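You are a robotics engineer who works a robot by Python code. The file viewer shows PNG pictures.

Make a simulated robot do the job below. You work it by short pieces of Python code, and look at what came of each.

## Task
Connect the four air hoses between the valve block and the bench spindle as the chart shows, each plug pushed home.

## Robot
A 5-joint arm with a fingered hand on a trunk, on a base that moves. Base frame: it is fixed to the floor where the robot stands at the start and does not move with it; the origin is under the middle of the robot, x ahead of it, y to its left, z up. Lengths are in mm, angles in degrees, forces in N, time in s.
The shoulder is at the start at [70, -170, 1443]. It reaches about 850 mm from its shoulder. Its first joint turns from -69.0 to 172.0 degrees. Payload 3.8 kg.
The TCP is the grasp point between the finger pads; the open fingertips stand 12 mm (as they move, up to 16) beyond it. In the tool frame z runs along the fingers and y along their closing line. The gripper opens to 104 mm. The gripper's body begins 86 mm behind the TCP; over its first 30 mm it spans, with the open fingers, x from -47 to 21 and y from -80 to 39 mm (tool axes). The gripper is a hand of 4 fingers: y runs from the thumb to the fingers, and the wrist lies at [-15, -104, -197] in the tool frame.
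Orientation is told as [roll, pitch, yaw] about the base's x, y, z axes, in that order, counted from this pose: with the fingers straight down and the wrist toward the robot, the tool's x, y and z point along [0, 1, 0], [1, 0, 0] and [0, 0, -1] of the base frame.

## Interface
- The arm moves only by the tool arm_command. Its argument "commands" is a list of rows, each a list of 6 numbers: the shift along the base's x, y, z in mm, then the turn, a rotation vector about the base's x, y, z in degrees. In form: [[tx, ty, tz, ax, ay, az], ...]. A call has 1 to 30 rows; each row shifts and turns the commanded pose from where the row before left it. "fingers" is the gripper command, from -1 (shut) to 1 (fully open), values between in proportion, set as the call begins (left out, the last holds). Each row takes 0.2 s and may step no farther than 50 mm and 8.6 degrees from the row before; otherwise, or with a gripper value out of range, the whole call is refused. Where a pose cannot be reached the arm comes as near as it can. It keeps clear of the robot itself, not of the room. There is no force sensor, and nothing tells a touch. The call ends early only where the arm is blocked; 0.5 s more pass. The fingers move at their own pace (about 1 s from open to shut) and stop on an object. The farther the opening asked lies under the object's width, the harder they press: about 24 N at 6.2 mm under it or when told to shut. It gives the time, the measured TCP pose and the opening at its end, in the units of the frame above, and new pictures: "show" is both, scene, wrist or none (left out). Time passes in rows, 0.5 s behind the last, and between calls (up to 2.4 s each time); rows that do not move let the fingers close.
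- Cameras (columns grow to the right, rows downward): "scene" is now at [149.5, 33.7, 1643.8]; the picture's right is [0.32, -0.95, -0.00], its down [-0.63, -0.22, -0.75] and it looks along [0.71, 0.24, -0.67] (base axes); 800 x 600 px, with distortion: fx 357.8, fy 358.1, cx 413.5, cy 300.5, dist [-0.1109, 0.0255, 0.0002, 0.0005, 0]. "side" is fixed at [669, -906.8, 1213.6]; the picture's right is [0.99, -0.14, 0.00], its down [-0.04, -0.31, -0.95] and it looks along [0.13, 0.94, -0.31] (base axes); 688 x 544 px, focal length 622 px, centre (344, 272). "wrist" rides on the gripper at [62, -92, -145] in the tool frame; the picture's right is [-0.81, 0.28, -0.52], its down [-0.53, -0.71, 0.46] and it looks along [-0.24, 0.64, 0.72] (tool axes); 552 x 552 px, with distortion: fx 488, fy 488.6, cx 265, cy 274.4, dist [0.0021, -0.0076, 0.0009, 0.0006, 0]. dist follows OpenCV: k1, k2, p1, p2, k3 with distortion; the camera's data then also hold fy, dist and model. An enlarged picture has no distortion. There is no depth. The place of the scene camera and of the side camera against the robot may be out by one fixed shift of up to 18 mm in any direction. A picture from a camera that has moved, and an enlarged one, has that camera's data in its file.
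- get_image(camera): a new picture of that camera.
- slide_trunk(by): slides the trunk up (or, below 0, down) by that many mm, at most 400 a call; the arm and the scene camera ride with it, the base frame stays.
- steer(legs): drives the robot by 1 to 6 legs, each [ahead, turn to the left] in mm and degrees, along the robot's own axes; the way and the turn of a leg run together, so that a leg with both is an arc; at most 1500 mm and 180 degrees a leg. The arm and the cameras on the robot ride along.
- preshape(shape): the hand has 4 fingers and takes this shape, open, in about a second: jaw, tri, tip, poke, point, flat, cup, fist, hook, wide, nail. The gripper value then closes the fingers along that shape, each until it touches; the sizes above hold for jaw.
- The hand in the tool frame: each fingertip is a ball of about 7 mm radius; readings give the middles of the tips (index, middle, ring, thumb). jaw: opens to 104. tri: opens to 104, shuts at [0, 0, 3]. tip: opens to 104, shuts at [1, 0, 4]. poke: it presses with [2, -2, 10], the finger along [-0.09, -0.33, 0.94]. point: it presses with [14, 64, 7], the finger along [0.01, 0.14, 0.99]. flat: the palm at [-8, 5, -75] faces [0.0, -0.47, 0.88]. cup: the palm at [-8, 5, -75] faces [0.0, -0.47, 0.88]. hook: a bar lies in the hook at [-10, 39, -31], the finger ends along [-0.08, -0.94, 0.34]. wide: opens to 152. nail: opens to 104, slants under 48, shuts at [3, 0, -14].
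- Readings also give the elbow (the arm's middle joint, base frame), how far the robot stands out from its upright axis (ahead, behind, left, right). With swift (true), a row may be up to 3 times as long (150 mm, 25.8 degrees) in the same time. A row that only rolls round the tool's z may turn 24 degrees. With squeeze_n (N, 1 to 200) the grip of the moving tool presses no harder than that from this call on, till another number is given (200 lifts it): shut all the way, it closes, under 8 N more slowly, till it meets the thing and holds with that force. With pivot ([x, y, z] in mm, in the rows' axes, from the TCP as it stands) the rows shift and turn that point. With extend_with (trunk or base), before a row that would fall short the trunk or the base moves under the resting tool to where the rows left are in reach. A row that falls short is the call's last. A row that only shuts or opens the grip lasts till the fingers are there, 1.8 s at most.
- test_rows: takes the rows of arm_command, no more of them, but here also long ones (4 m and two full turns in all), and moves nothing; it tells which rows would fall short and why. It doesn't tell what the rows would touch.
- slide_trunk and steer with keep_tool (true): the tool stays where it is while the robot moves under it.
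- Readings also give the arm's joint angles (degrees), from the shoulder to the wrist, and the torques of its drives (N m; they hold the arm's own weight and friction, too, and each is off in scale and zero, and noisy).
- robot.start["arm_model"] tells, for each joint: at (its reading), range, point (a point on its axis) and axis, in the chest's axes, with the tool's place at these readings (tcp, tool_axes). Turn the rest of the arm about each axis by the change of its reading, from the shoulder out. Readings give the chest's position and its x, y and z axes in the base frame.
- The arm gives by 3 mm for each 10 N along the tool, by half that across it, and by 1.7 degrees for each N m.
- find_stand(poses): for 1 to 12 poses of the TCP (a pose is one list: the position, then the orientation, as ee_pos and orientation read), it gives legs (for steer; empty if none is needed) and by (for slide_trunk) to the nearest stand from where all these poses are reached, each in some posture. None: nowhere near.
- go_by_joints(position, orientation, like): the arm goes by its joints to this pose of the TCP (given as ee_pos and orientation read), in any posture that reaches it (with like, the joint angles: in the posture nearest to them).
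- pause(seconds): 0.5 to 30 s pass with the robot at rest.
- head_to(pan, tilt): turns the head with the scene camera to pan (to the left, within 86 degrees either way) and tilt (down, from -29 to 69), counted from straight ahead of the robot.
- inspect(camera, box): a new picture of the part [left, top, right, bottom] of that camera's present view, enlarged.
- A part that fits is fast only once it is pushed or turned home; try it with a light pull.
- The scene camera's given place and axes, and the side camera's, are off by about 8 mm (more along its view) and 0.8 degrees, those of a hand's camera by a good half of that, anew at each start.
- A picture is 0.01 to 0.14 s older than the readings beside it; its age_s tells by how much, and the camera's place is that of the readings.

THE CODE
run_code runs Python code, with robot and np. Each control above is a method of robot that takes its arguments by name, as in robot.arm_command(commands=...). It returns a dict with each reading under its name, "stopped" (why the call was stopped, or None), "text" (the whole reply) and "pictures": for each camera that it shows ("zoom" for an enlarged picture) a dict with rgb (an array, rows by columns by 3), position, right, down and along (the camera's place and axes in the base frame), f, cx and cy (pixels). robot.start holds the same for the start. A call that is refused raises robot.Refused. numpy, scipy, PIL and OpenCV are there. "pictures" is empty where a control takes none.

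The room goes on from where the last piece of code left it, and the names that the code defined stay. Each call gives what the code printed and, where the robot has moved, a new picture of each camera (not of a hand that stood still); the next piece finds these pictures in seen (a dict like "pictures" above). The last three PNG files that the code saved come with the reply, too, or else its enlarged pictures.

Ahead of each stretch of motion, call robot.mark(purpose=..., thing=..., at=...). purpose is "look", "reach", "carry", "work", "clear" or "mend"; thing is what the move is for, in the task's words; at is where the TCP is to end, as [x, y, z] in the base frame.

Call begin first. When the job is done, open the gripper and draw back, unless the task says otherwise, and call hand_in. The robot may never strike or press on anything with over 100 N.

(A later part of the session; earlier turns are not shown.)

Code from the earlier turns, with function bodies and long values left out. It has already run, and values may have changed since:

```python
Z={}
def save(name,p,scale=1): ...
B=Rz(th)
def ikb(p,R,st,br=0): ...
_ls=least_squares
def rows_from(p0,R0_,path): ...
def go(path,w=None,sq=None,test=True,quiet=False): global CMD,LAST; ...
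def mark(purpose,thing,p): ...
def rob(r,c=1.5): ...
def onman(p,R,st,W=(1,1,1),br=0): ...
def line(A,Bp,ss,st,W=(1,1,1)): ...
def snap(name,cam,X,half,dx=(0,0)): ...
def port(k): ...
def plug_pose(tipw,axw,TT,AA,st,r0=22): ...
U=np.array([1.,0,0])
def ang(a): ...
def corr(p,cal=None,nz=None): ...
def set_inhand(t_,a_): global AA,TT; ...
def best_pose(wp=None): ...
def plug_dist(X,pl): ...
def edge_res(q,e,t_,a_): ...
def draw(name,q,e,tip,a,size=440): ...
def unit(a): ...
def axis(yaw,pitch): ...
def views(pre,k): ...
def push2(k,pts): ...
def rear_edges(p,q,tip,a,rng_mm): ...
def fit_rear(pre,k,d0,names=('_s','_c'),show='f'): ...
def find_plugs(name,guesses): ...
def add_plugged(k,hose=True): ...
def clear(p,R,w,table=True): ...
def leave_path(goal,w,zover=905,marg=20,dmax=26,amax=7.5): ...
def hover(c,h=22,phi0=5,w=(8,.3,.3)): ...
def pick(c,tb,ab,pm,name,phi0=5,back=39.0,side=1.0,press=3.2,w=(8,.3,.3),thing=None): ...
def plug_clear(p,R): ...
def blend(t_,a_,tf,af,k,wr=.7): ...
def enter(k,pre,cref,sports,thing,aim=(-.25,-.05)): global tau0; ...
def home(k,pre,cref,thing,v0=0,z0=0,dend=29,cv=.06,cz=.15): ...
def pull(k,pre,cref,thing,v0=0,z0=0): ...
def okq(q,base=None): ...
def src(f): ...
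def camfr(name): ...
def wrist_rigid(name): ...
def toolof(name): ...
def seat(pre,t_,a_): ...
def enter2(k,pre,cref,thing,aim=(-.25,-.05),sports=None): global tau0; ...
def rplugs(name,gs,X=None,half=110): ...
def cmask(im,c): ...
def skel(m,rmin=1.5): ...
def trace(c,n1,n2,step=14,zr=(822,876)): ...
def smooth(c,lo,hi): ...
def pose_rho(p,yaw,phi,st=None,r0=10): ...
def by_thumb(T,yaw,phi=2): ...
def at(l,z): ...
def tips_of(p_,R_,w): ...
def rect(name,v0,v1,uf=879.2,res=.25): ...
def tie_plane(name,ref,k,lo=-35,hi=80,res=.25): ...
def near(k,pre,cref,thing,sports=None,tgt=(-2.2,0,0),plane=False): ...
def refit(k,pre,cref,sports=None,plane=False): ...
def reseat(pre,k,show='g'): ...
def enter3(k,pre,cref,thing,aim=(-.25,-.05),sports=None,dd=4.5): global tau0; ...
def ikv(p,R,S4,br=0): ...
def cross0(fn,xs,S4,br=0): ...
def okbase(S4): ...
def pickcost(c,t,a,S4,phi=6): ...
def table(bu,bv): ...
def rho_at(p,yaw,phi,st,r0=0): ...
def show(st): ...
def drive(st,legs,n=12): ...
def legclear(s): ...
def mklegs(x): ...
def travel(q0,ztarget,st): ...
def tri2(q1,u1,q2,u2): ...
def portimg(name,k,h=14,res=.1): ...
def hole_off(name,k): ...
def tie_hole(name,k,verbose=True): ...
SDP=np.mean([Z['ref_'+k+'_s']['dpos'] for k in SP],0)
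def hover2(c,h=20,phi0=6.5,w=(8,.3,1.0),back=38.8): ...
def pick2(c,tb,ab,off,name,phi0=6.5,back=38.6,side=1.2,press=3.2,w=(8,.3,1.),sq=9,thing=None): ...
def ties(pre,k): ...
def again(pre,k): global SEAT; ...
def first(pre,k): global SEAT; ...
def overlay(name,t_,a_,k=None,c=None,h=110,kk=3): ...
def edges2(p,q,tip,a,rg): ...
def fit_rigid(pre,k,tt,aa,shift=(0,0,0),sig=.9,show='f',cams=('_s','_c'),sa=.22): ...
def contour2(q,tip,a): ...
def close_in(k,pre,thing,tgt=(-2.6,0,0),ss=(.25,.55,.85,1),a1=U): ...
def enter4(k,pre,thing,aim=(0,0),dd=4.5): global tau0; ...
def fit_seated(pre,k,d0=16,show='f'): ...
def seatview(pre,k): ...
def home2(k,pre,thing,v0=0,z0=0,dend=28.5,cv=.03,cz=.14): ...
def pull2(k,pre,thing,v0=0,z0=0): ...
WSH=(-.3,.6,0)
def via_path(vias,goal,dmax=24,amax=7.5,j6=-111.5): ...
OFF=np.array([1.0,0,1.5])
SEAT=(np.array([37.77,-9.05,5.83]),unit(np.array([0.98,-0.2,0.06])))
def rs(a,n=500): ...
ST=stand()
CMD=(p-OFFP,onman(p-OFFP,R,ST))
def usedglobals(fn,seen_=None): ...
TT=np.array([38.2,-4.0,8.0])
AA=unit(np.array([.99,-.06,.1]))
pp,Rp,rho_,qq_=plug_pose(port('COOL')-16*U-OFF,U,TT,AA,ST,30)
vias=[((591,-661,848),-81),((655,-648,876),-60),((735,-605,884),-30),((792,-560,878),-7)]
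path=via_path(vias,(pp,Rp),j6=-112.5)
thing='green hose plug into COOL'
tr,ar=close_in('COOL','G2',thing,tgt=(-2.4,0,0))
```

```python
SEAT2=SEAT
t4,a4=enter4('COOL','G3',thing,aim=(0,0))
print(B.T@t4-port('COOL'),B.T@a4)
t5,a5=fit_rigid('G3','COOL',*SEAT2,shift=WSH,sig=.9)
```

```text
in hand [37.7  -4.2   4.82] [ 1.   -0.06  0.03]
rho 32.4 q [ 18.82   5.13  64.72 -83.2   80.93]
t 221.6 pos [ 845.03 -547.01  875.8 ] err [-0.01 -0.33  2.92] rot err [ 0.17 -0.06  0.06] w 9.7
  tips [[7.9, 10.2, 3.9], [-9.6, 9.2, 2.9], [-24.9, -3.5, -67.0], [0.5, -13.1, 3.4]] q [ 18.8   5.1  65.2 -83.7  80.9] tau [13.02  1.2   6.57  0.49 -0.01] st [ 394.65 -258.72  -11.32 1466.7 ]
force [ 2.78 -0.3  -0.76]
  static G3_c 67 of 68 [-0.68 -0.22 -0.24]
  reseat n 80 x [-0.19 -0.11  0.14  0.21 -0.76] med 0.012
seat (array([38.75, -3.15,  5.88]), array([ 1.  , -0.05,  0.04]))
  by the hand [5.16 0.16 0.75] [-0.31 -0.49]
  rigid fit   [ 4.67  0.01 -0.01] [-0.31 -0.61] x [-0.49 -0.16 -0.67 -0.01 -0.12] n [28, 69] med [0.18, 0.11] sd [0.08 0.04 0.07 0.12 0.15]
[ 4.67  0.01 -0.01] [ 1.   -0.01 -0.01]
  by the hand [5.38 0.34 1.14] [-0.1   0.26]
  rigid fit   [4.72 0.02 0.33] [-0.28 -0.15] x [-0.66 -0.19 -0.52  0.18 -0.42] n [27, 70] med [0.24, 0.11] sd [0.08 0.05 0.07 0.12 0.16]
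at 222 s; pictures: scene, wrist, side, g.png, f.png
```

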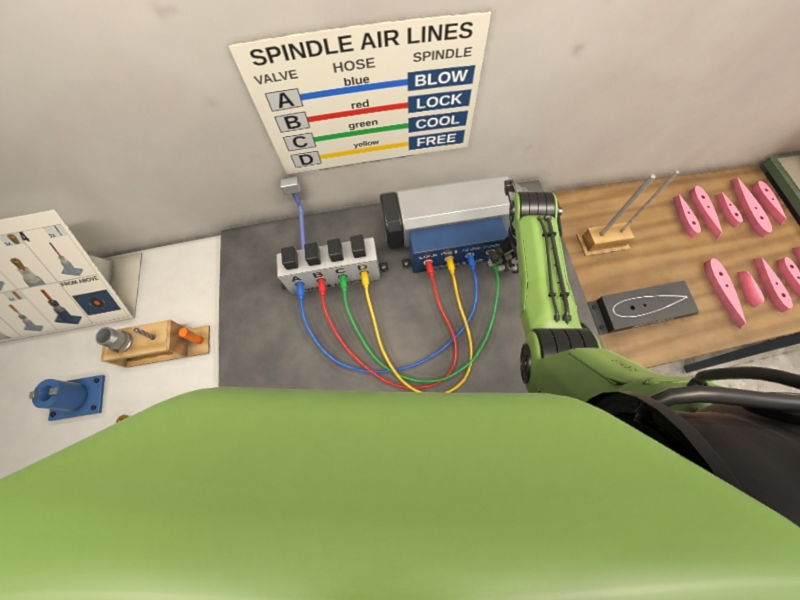

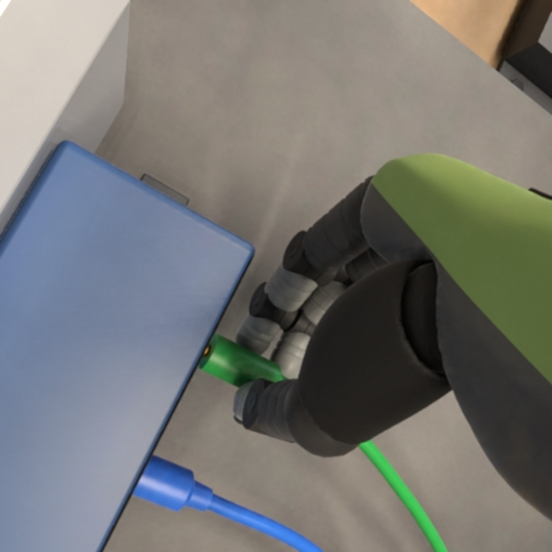

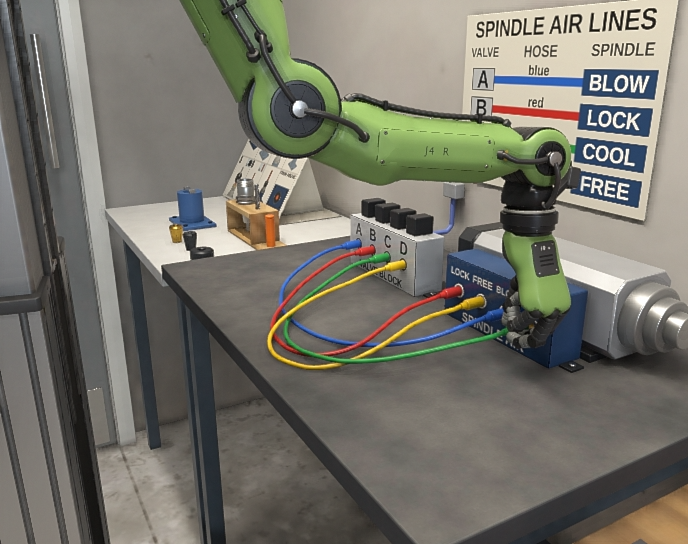

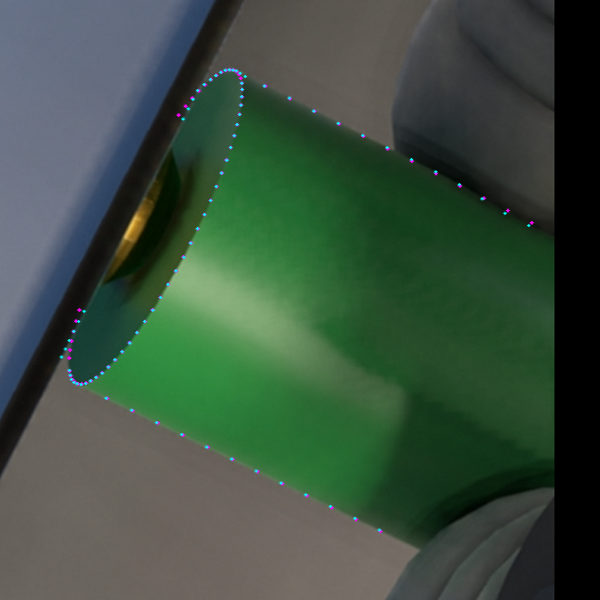

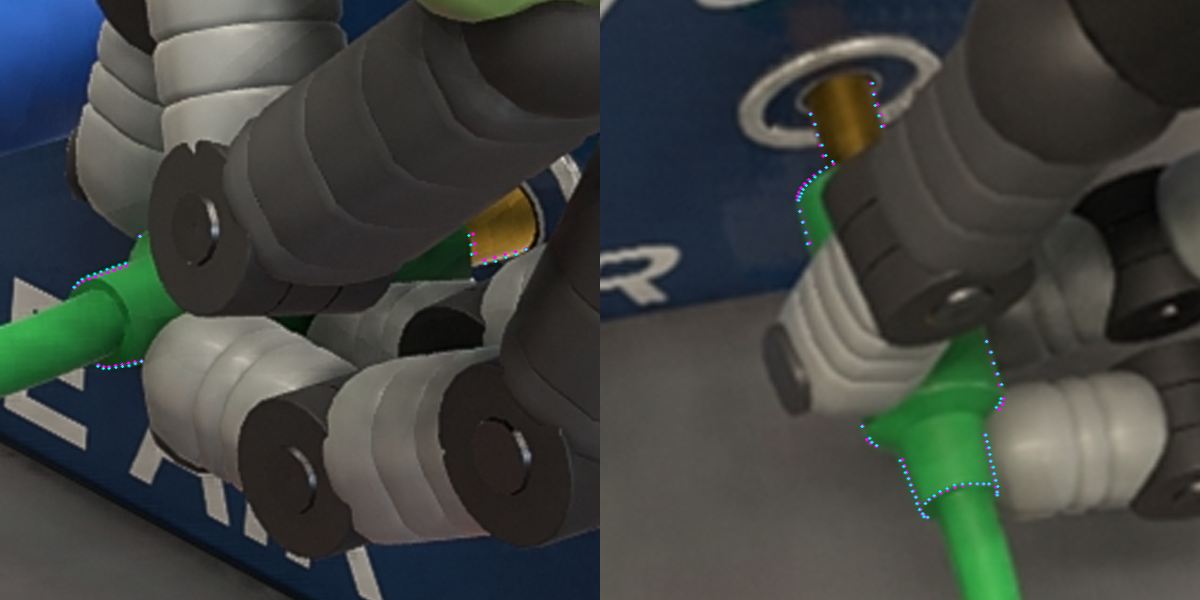

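```python
set_inhand(t4,a4)
x=home2('COOL','G4',thing,cv=-.01,cz=.14,dend=29.5)
save('raw',np.hstack([rs(Z['G4'+s]['rgb'],600) for s in('_s','_c')]))
```

```text
in hand [37.86 -4.21  4.83] [ 1.   -0.05  0.04]
rho 32.9 q [ 23.5    4.62  57.98 -80.62  80.47]
rho 32.5 q [ 20.71   4.89  61.75 -81.53  80.59]
t 223.5 pos [ 857.76 -548.26  875.5 ] err [-12.12  -1.15   0.33] rot err [0.12 1.12 0.24] w 7.9
  tips [[7.8, 10.2, 4.3], [-8.9, 8.6, 3.2], [-24.9, -3.5, -67.0], [-0.7, -12.4, 1.4]] q [ 22.8   4.8  58.8 -82.   80.2] tau [24.4  -2.35 10.8   3.84  0.52] st [ 391.86 -259.23  -11.34 1466.6 ]
force [20.69  0.92  0.09]
  static G4_c 62 of 74 [-0.59 -0.06 -0.22]
G4 depth, yaw, pitch [16.57  1.63  0.36] n [20, 50]
at 224 s; pictures: scene, wrist, side, f.png, raw.png
```

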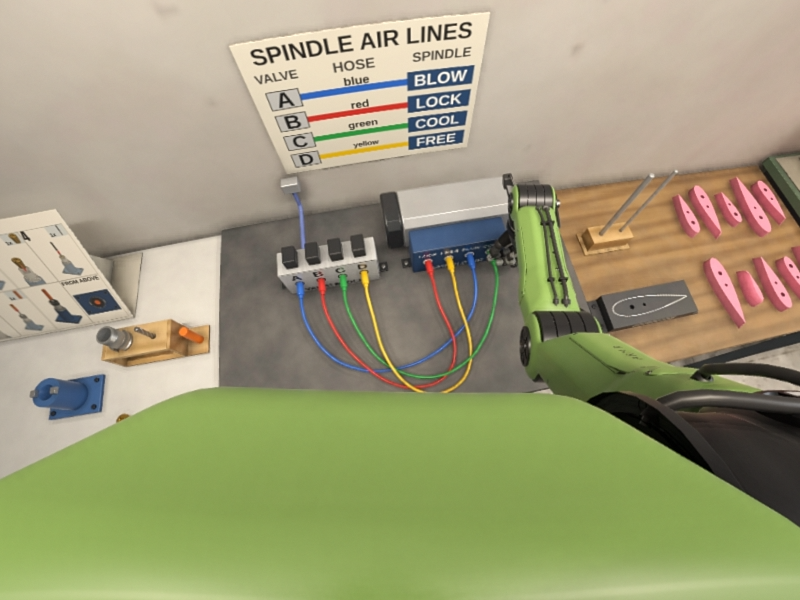

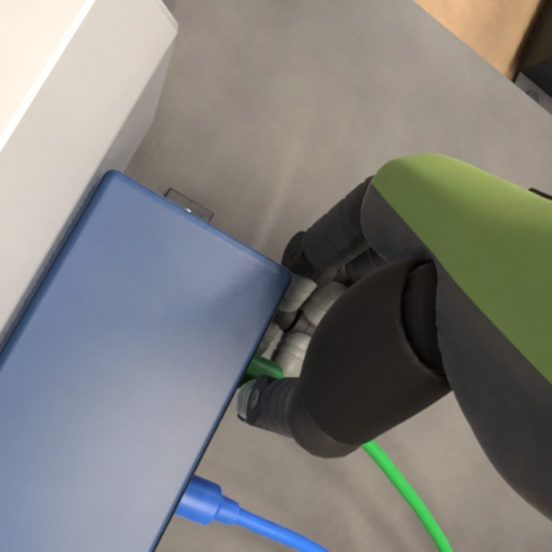

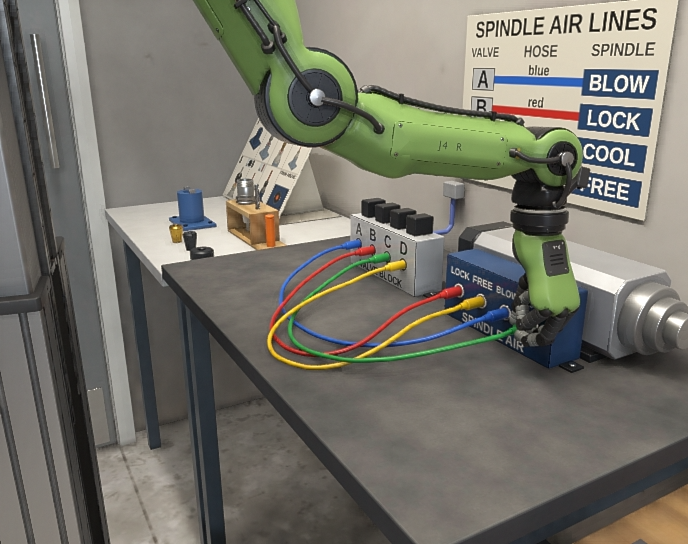

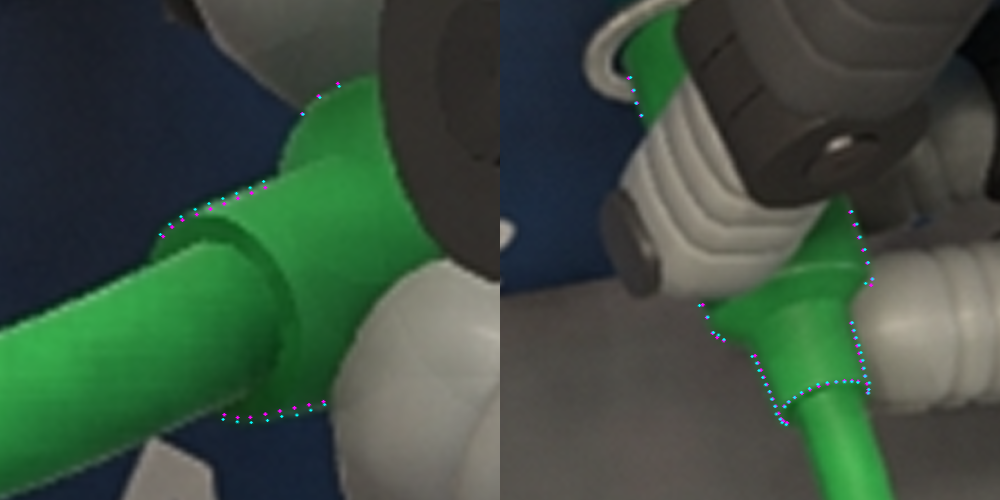

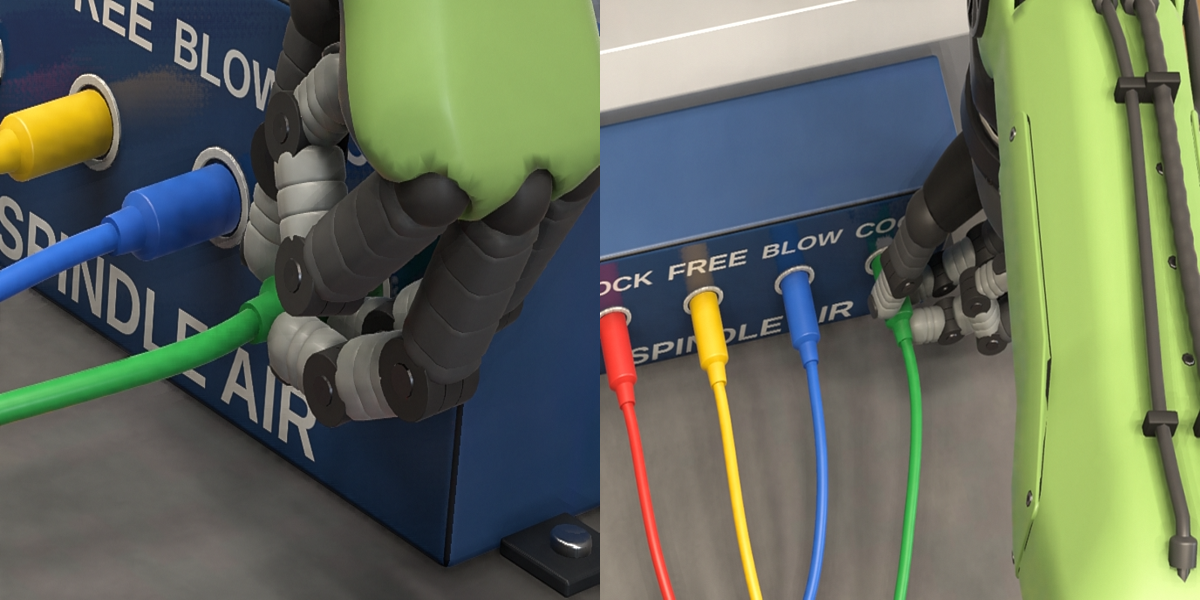

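```python
x=pull2('COOL','G5',thing)
add_plugged('COOL')
```

```text
rho 32.4 q [ 20.09   4.97  62.65 -81.8   80.62]
t 224.8 pos [ 856.54 -547.25  874.8 ] err [ 3.17 -0.2   2.53] rot err [ 0.07 -0.2   0.18] w 8.1
  tips [[7.7, 11.1, 4.1], [-8.9, 8.6, 3.2], [-24.9, -3.5, -67.0], [0.2, -13.3, 2.9]] q [ 20.4   5.   62.9 -82.1  80.5] tau [10.3   3.05  4.67 -0.7  -0.17] st [ 397.19 -258.53  -11.27 1466.  ]
force [-2.14 -1.96 -1.48]
  static G5_c 71 of 73 [-0.75 -0.09 -0.27]
G5 depth, yaw, pitch [16.66  0.68  0.34] n [19, 51]
at 225 s; pictures: scene, wrist, side, f.png
```

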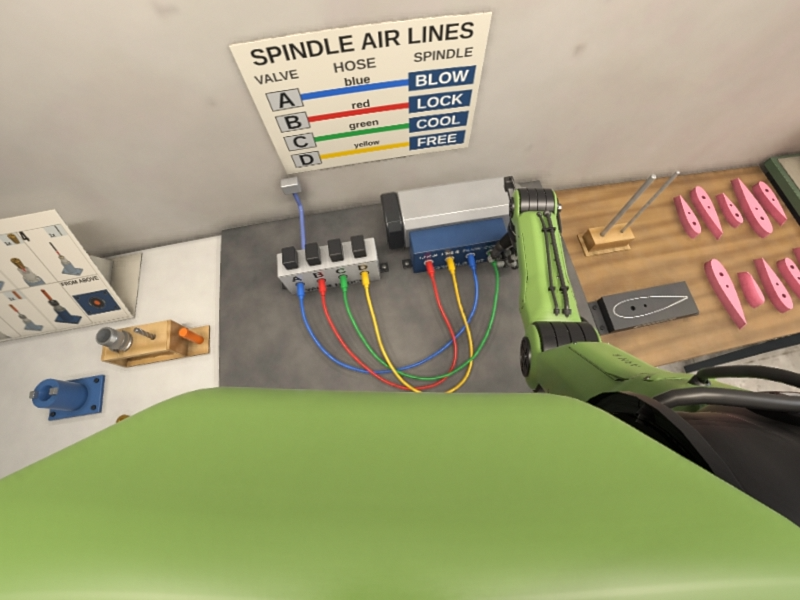

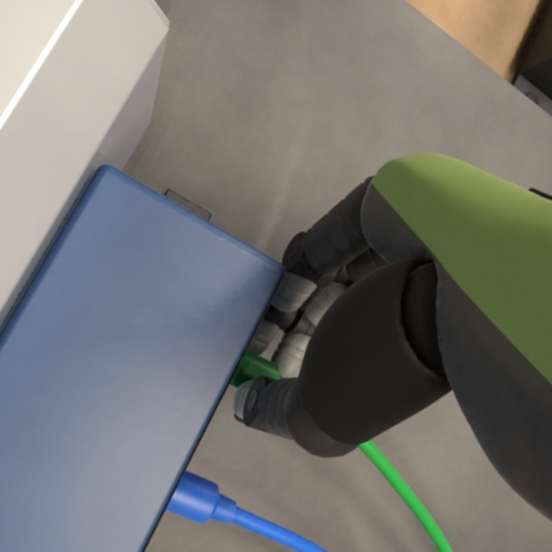

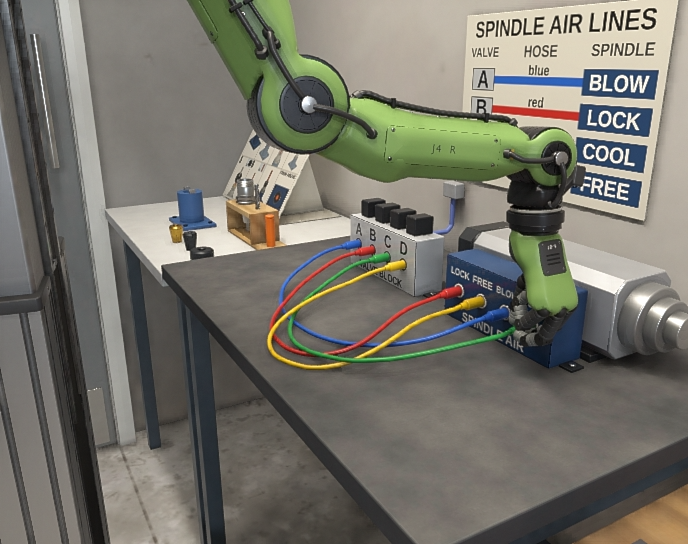

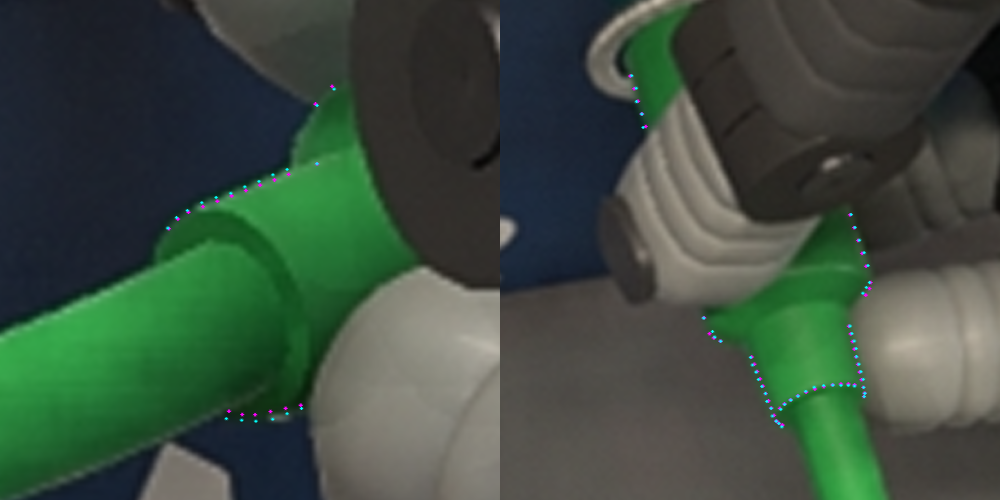

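```python
p,R=best_pose()
p1=CMD[0]+np.array([-9,-10,26]);A_=(p1,onman(p1,CMD[1],ST))
p2=CMD[0]+np.array([-30,-24,58]);A2=(p2,onman(p2,A_[1],ST))
pe=np.array([740.,-610,1000]);E_=(pe,onman(pe,A2[1],ST))
path1=[CMD]+line(CMD,A_,[.1,.45,1],ST)+line(A_,A2,[.5,1],ST)
path2=line(A2,E_,[.12,.36,.62,.86,1],ST)
print([round(clear(a+OFF+[1.5,0,0],b,31),1) for a,b in path1]);print([round(clear(a,b,104),1) for a,b in [A2]+path2])
for a,b in path1+path2: print(a,ikb(a,b,ST)[0])
print(robot.test_rows(commands=rows_from(*CMD,path1+path2))['text'])
```

```text
[np.float64(5.4), np.float64(6.2), np.float64(10.3), np.float64(15.3), np.float64(26.0), np.float64(37.6)]
[np.float64(53.4), np.float64(65.8), np.float64(90.5), np.float64(116.1), np.float64(113.4), np.float64(113.6)]
[ 853.38 -547.05  872.27] [ 20.09   4.97  62.65 -81.8   80.62]
[ 852.48 -548.05  874.87] [ 19.84   5.09  63.56 -82.46  80.6 ]
[ 849.33 -551.55  883.97] [ 19.03   5.52  66.63 -84.74  80.54]
[ 844.38 -557.05  898.27] [ 17.93   6.22  71.1  -88.16  80.44]
[ 833.88 -564.05  914.27] [ 16.1    7.25  76.88 -92.19  80.36]
[ 823.38 -571.05  930.27] [ 14.54   8.35  82.17 -96.    80.29]
[ 813.37 -575.73  938.64] [ 13.12   9.19  85.7  -98.23  80.3 ]
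[ 793.36 -585.07  955.37] [  10.49   11.     92.3  -102.45   80.4 ]
[ 771.68 -595.2   973.5 ] [   7.89   13.14   98.9  -106.75   80.59]
[ 751.67 -604.55  990.24] [   5.66   15.31  104.56 -110.52   80.87]
[ 740. -610. 1000.] [   4.43   16.66  107.71 -112.65   81.08]
every row is in reach
fingertips at the last pose, as now bent (base frame): [[923.0, -303.0, 994.0], [906.0, -307.0, 997.0], [898.0, -322.0, 1066.0], [909.0, -284.0, 1004.0]]
at 225 s; pictures: scene, wrist, side
```

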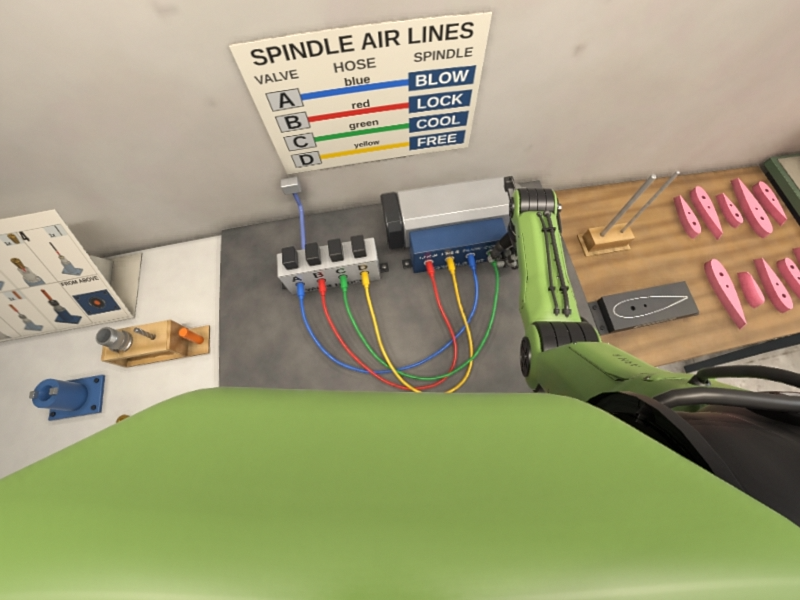

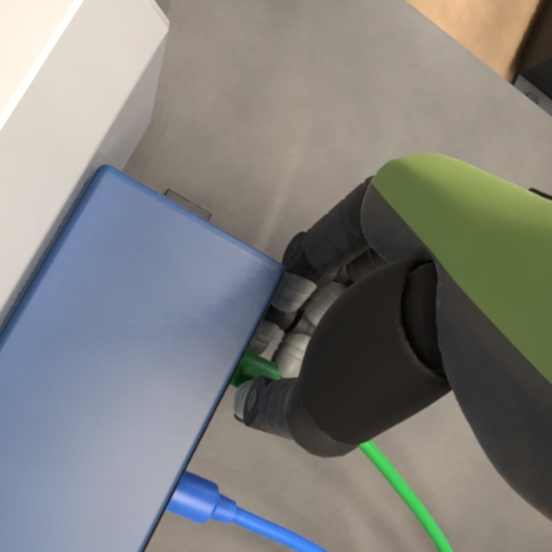

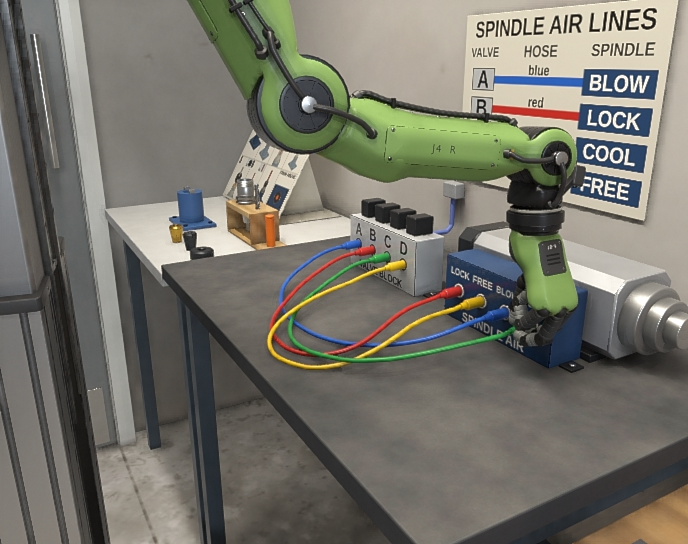

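```python
p2=CMD[0]+np.array([-20,-26,56]);A2=(p2,onman(p2,A_[1],ST))
pe=np.array([795.,-655,1015]);E_=(pe,onman(pe,A2[1],ST))
path1=[CMD]+line(CMD,A_,[.1,.45,1],ST)+line(A_,A2,[.5,1],ST)
path2=line(A2,E_,[.13,.37,.63,.87,1],ST)
c1=[round(float(clear(a+OFF+[1.5,0,0],b,31)),1) for a,b in path1];c2=[round(float(clear(a,b,104)),1) for a,b in [A2]+path2];print(c1,c2,ikb(*E_,ST))
assert min(c1)>4 and min(c2)>25 and ikb(*E_,ST)[0][3]>-113
mark('clear','green hose plug in COOL',pe)
go(path1,w=31,quiet=True)
go(path2,w=104)
```

```text
[5.4, 6.2, 10.3, 15.3, 21.1, 28.6] [44.2, 54.5, 74.1, 78.1, 61.1, 52.9] (array([  16.44,   18.36,   93.69, -111.14,   77.01]), 0.000608282374817622)
t 228.8 pos [ 795.65 -654.39 1016.6 ] err [0.65 0.61 1.6 ] rot err [ 0.08 -0.14  0.21] w 97.1
  tips [[8.5, 58.1, 2.6], [-8.2, 58.8, 4.1], [-25.2, -6.9, -55.3], [0.3, -58.9, 2.2]] q [  16.6   18.3   94.  -111.4   76.8] tau [11.66  5.5   5.21  0.05 -0.06] st [ 395.6  -257.37  -11.31 1466.1 ]
at 229 s; pictures: scene, wrist, side
```

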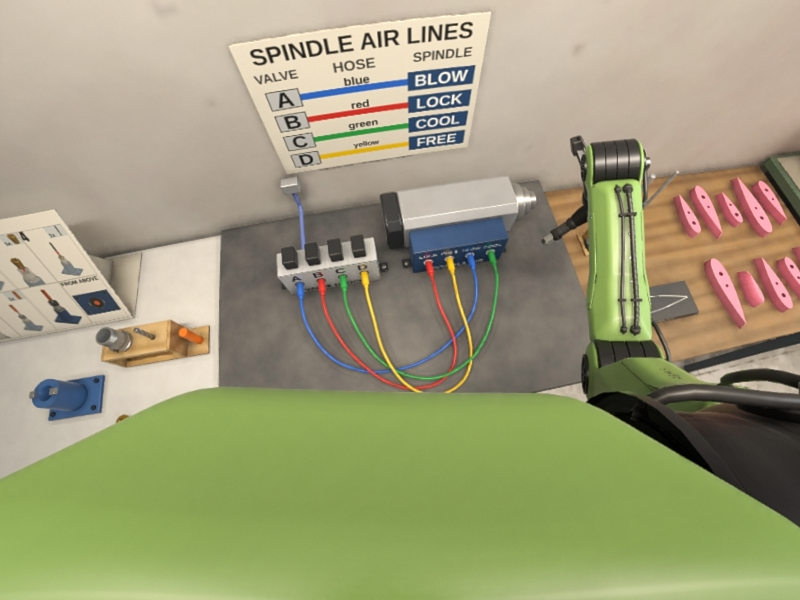

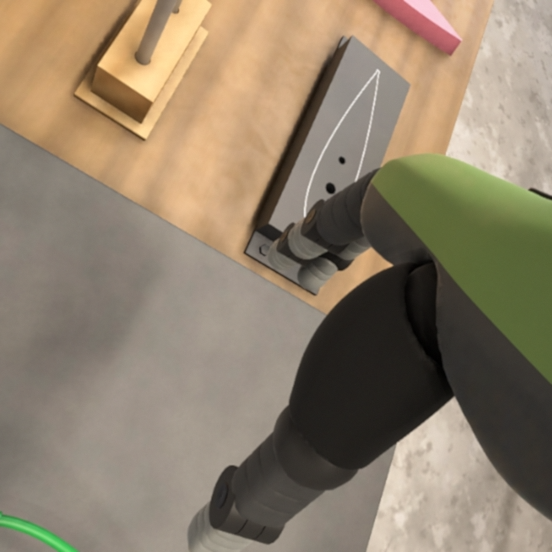

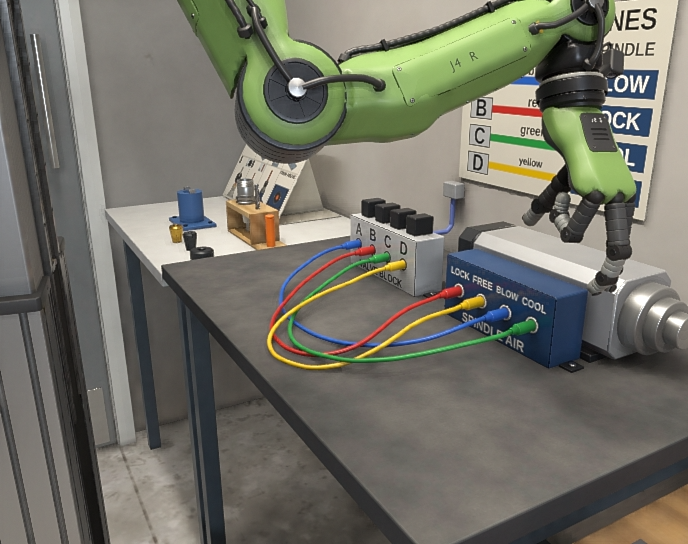

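```python
def fit_side(k,dpos):
    n='fin_'+k+'_s';X=port(k);snap(n,'side',X-20*U,40);Z[n]['dpos']=dpos.copy();q=corr(Z[n]);x=np.array([16.2,0,0.])
    def mk(x):
        a=axis(x[1],x[2]);return B@(X+5*U+(x[0]-5)*a),B@a
    for rg in(2.5,1.5,.8,.5):
        t_,a_=mk(x);e=[e for e in edges2(Z[n],q,t_,a_,rg) if e[0][0]>max(17,x[0]+1.5)]+rear_edges(Z[n],q,t_,a_,rg)
        s=_ls(lambda y:np.r_[rob(edge_res(q,e,*mk(y-1))/max(.3,.4*rg)),(y[1:]-1)/.7],x+1);x=s.x-1
    print(k,'depth,yaw,pitch',x,'n',len(e),'med',round(float(np.median(np.abs(edge_res(q,e,*mk(x))))),2))
    return rs(draw(n,q,e,*mk(x),400),400)
ims=[fit_side(k,B@np.array([-.05,.04,.02])) for k in 'ABCD']+[fit_side(k,SDP) for k in('LOCK','FREE','BLOW','COOL')]
save('f',np.vstack([np.hstack(ims[:4]),np.hstack(ims[4:])]))
a=robot.inspect(camera='scene',box=[265,205,405,310])['pictures']['zoom']['rgb'];b=robot.inspect(camera='scene',box=[385,195,525,300])['pictures']['zoom']['rgb']
save('g',np.hstack([a,b]))
a=robot.inspect(camera='side',box=[325,190,450,289])['pictures']['zoom']['rgb'];b=robot.inspect(camera='side',box=[430,255,555,354])['pictures']['zoom']['rgb']
save('raw',np.hstack([a,b]))
```

```text
A depth,yaw,pitch [16.47  0.51  1.14] n 81 med 0.08
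B depth,yaw,pitch [16.72  0.33  0.82] n 79 med 0.07
C depth,yaw,pitch [16.35  0.38  1.03] n 81 med 0.07
D depth,yaw,pitch [16.38  0.36  1.17] n 80 med 0.05
LOCK depth,yaw,pitch [17.    0.81  1.13] n 76 med 0.09
FREE depth,yaw,pitch [16.27  0.65  0.55] n 76 med 0.16
BLOW depth,yaw,pitch [16.31  0.44  0.71] n 81 med 0.08
COOL depth,yaw,pitch [16.52  0.78  0.61] n 79 med 0.14
at 242 s; pictures: f.png, g.png, raw.png
```

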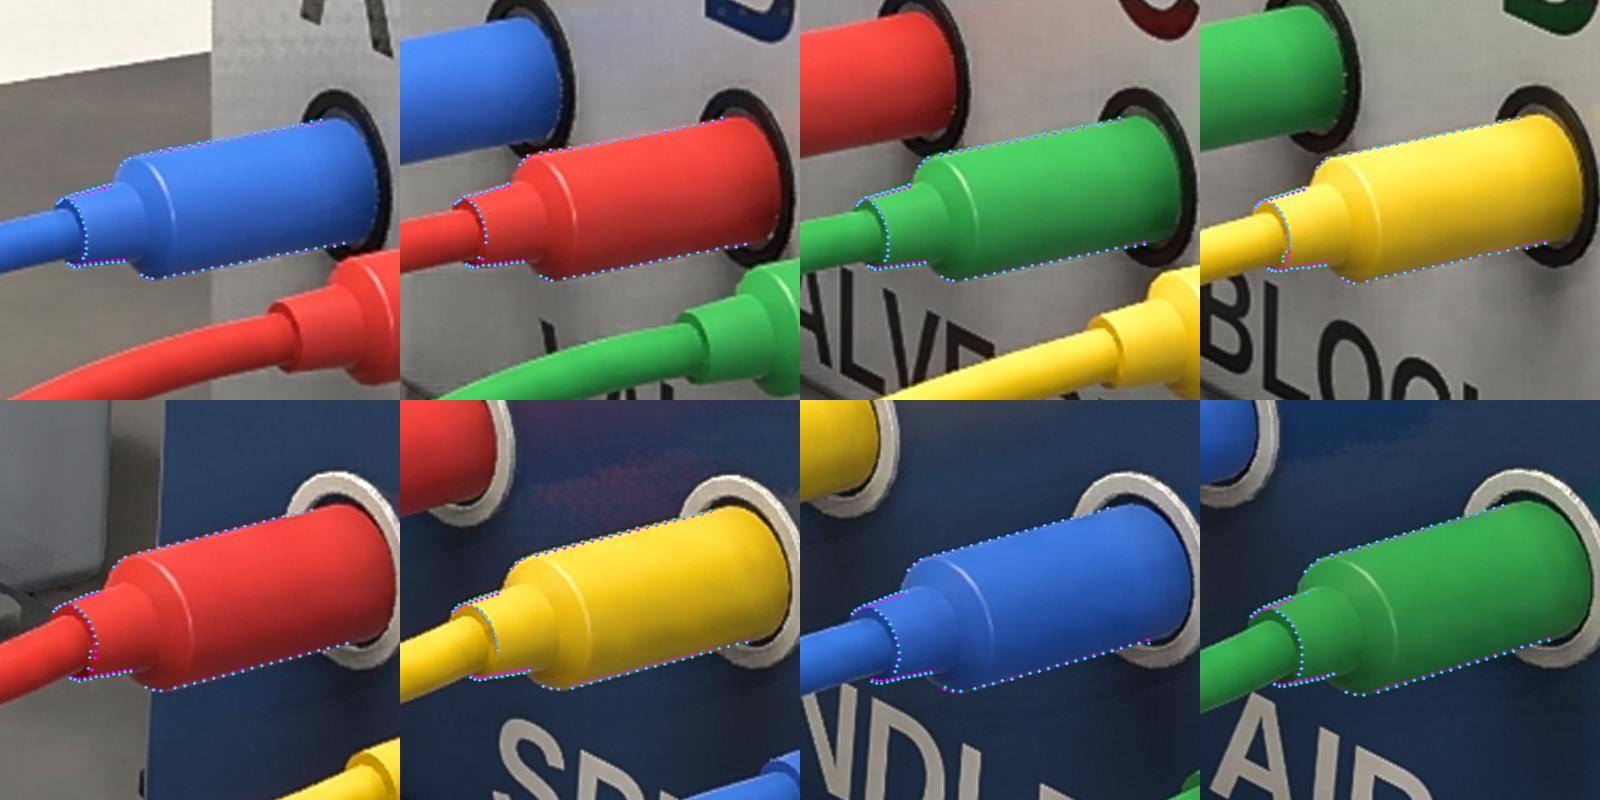

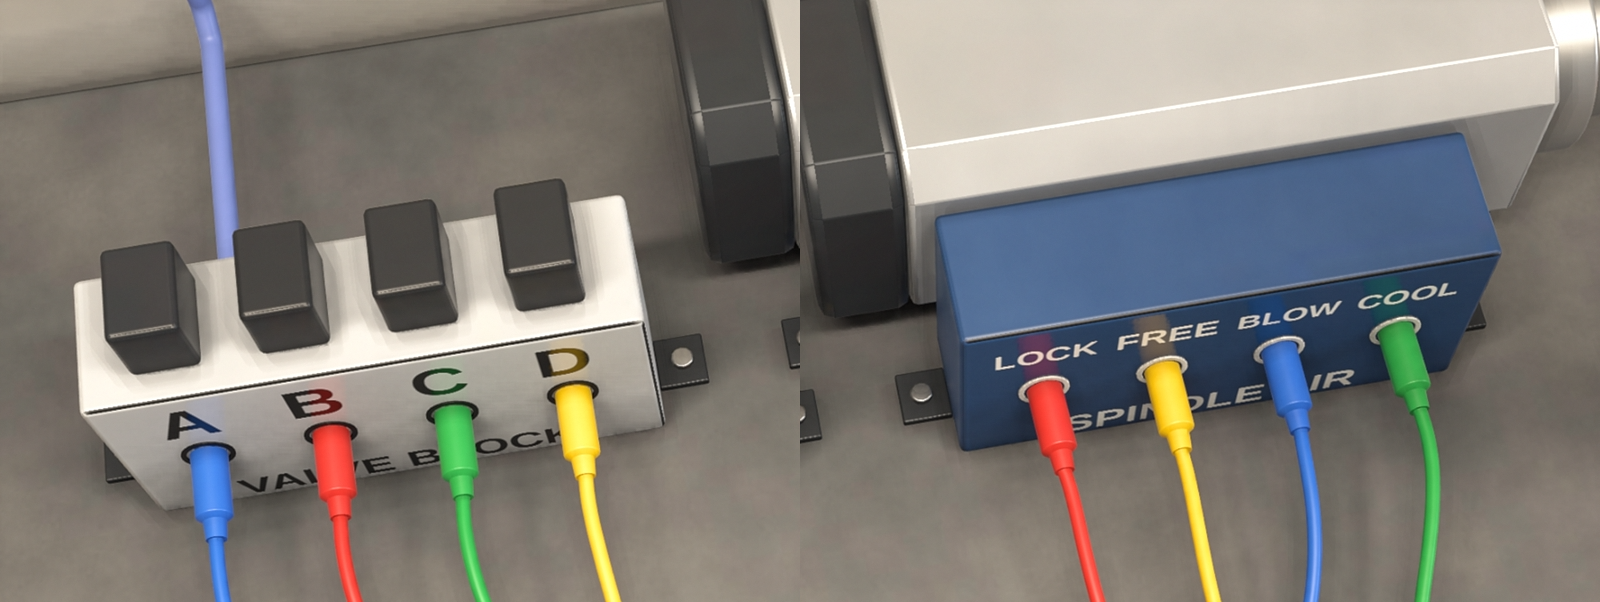

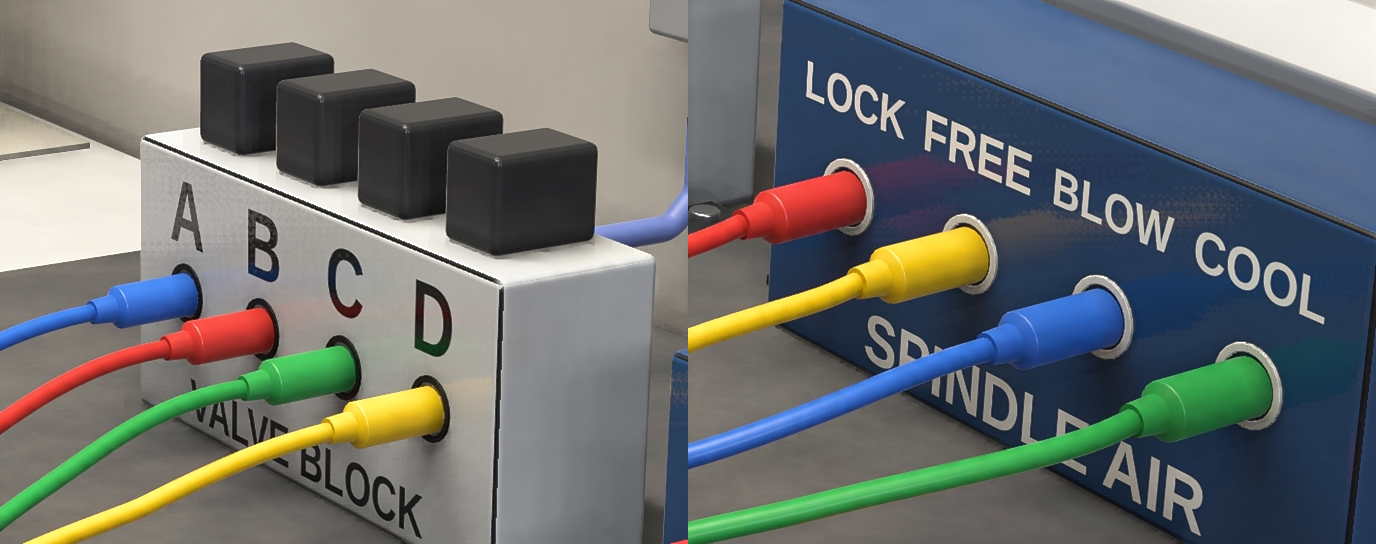

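Request:
hand_in()

```text
Handed in.
```

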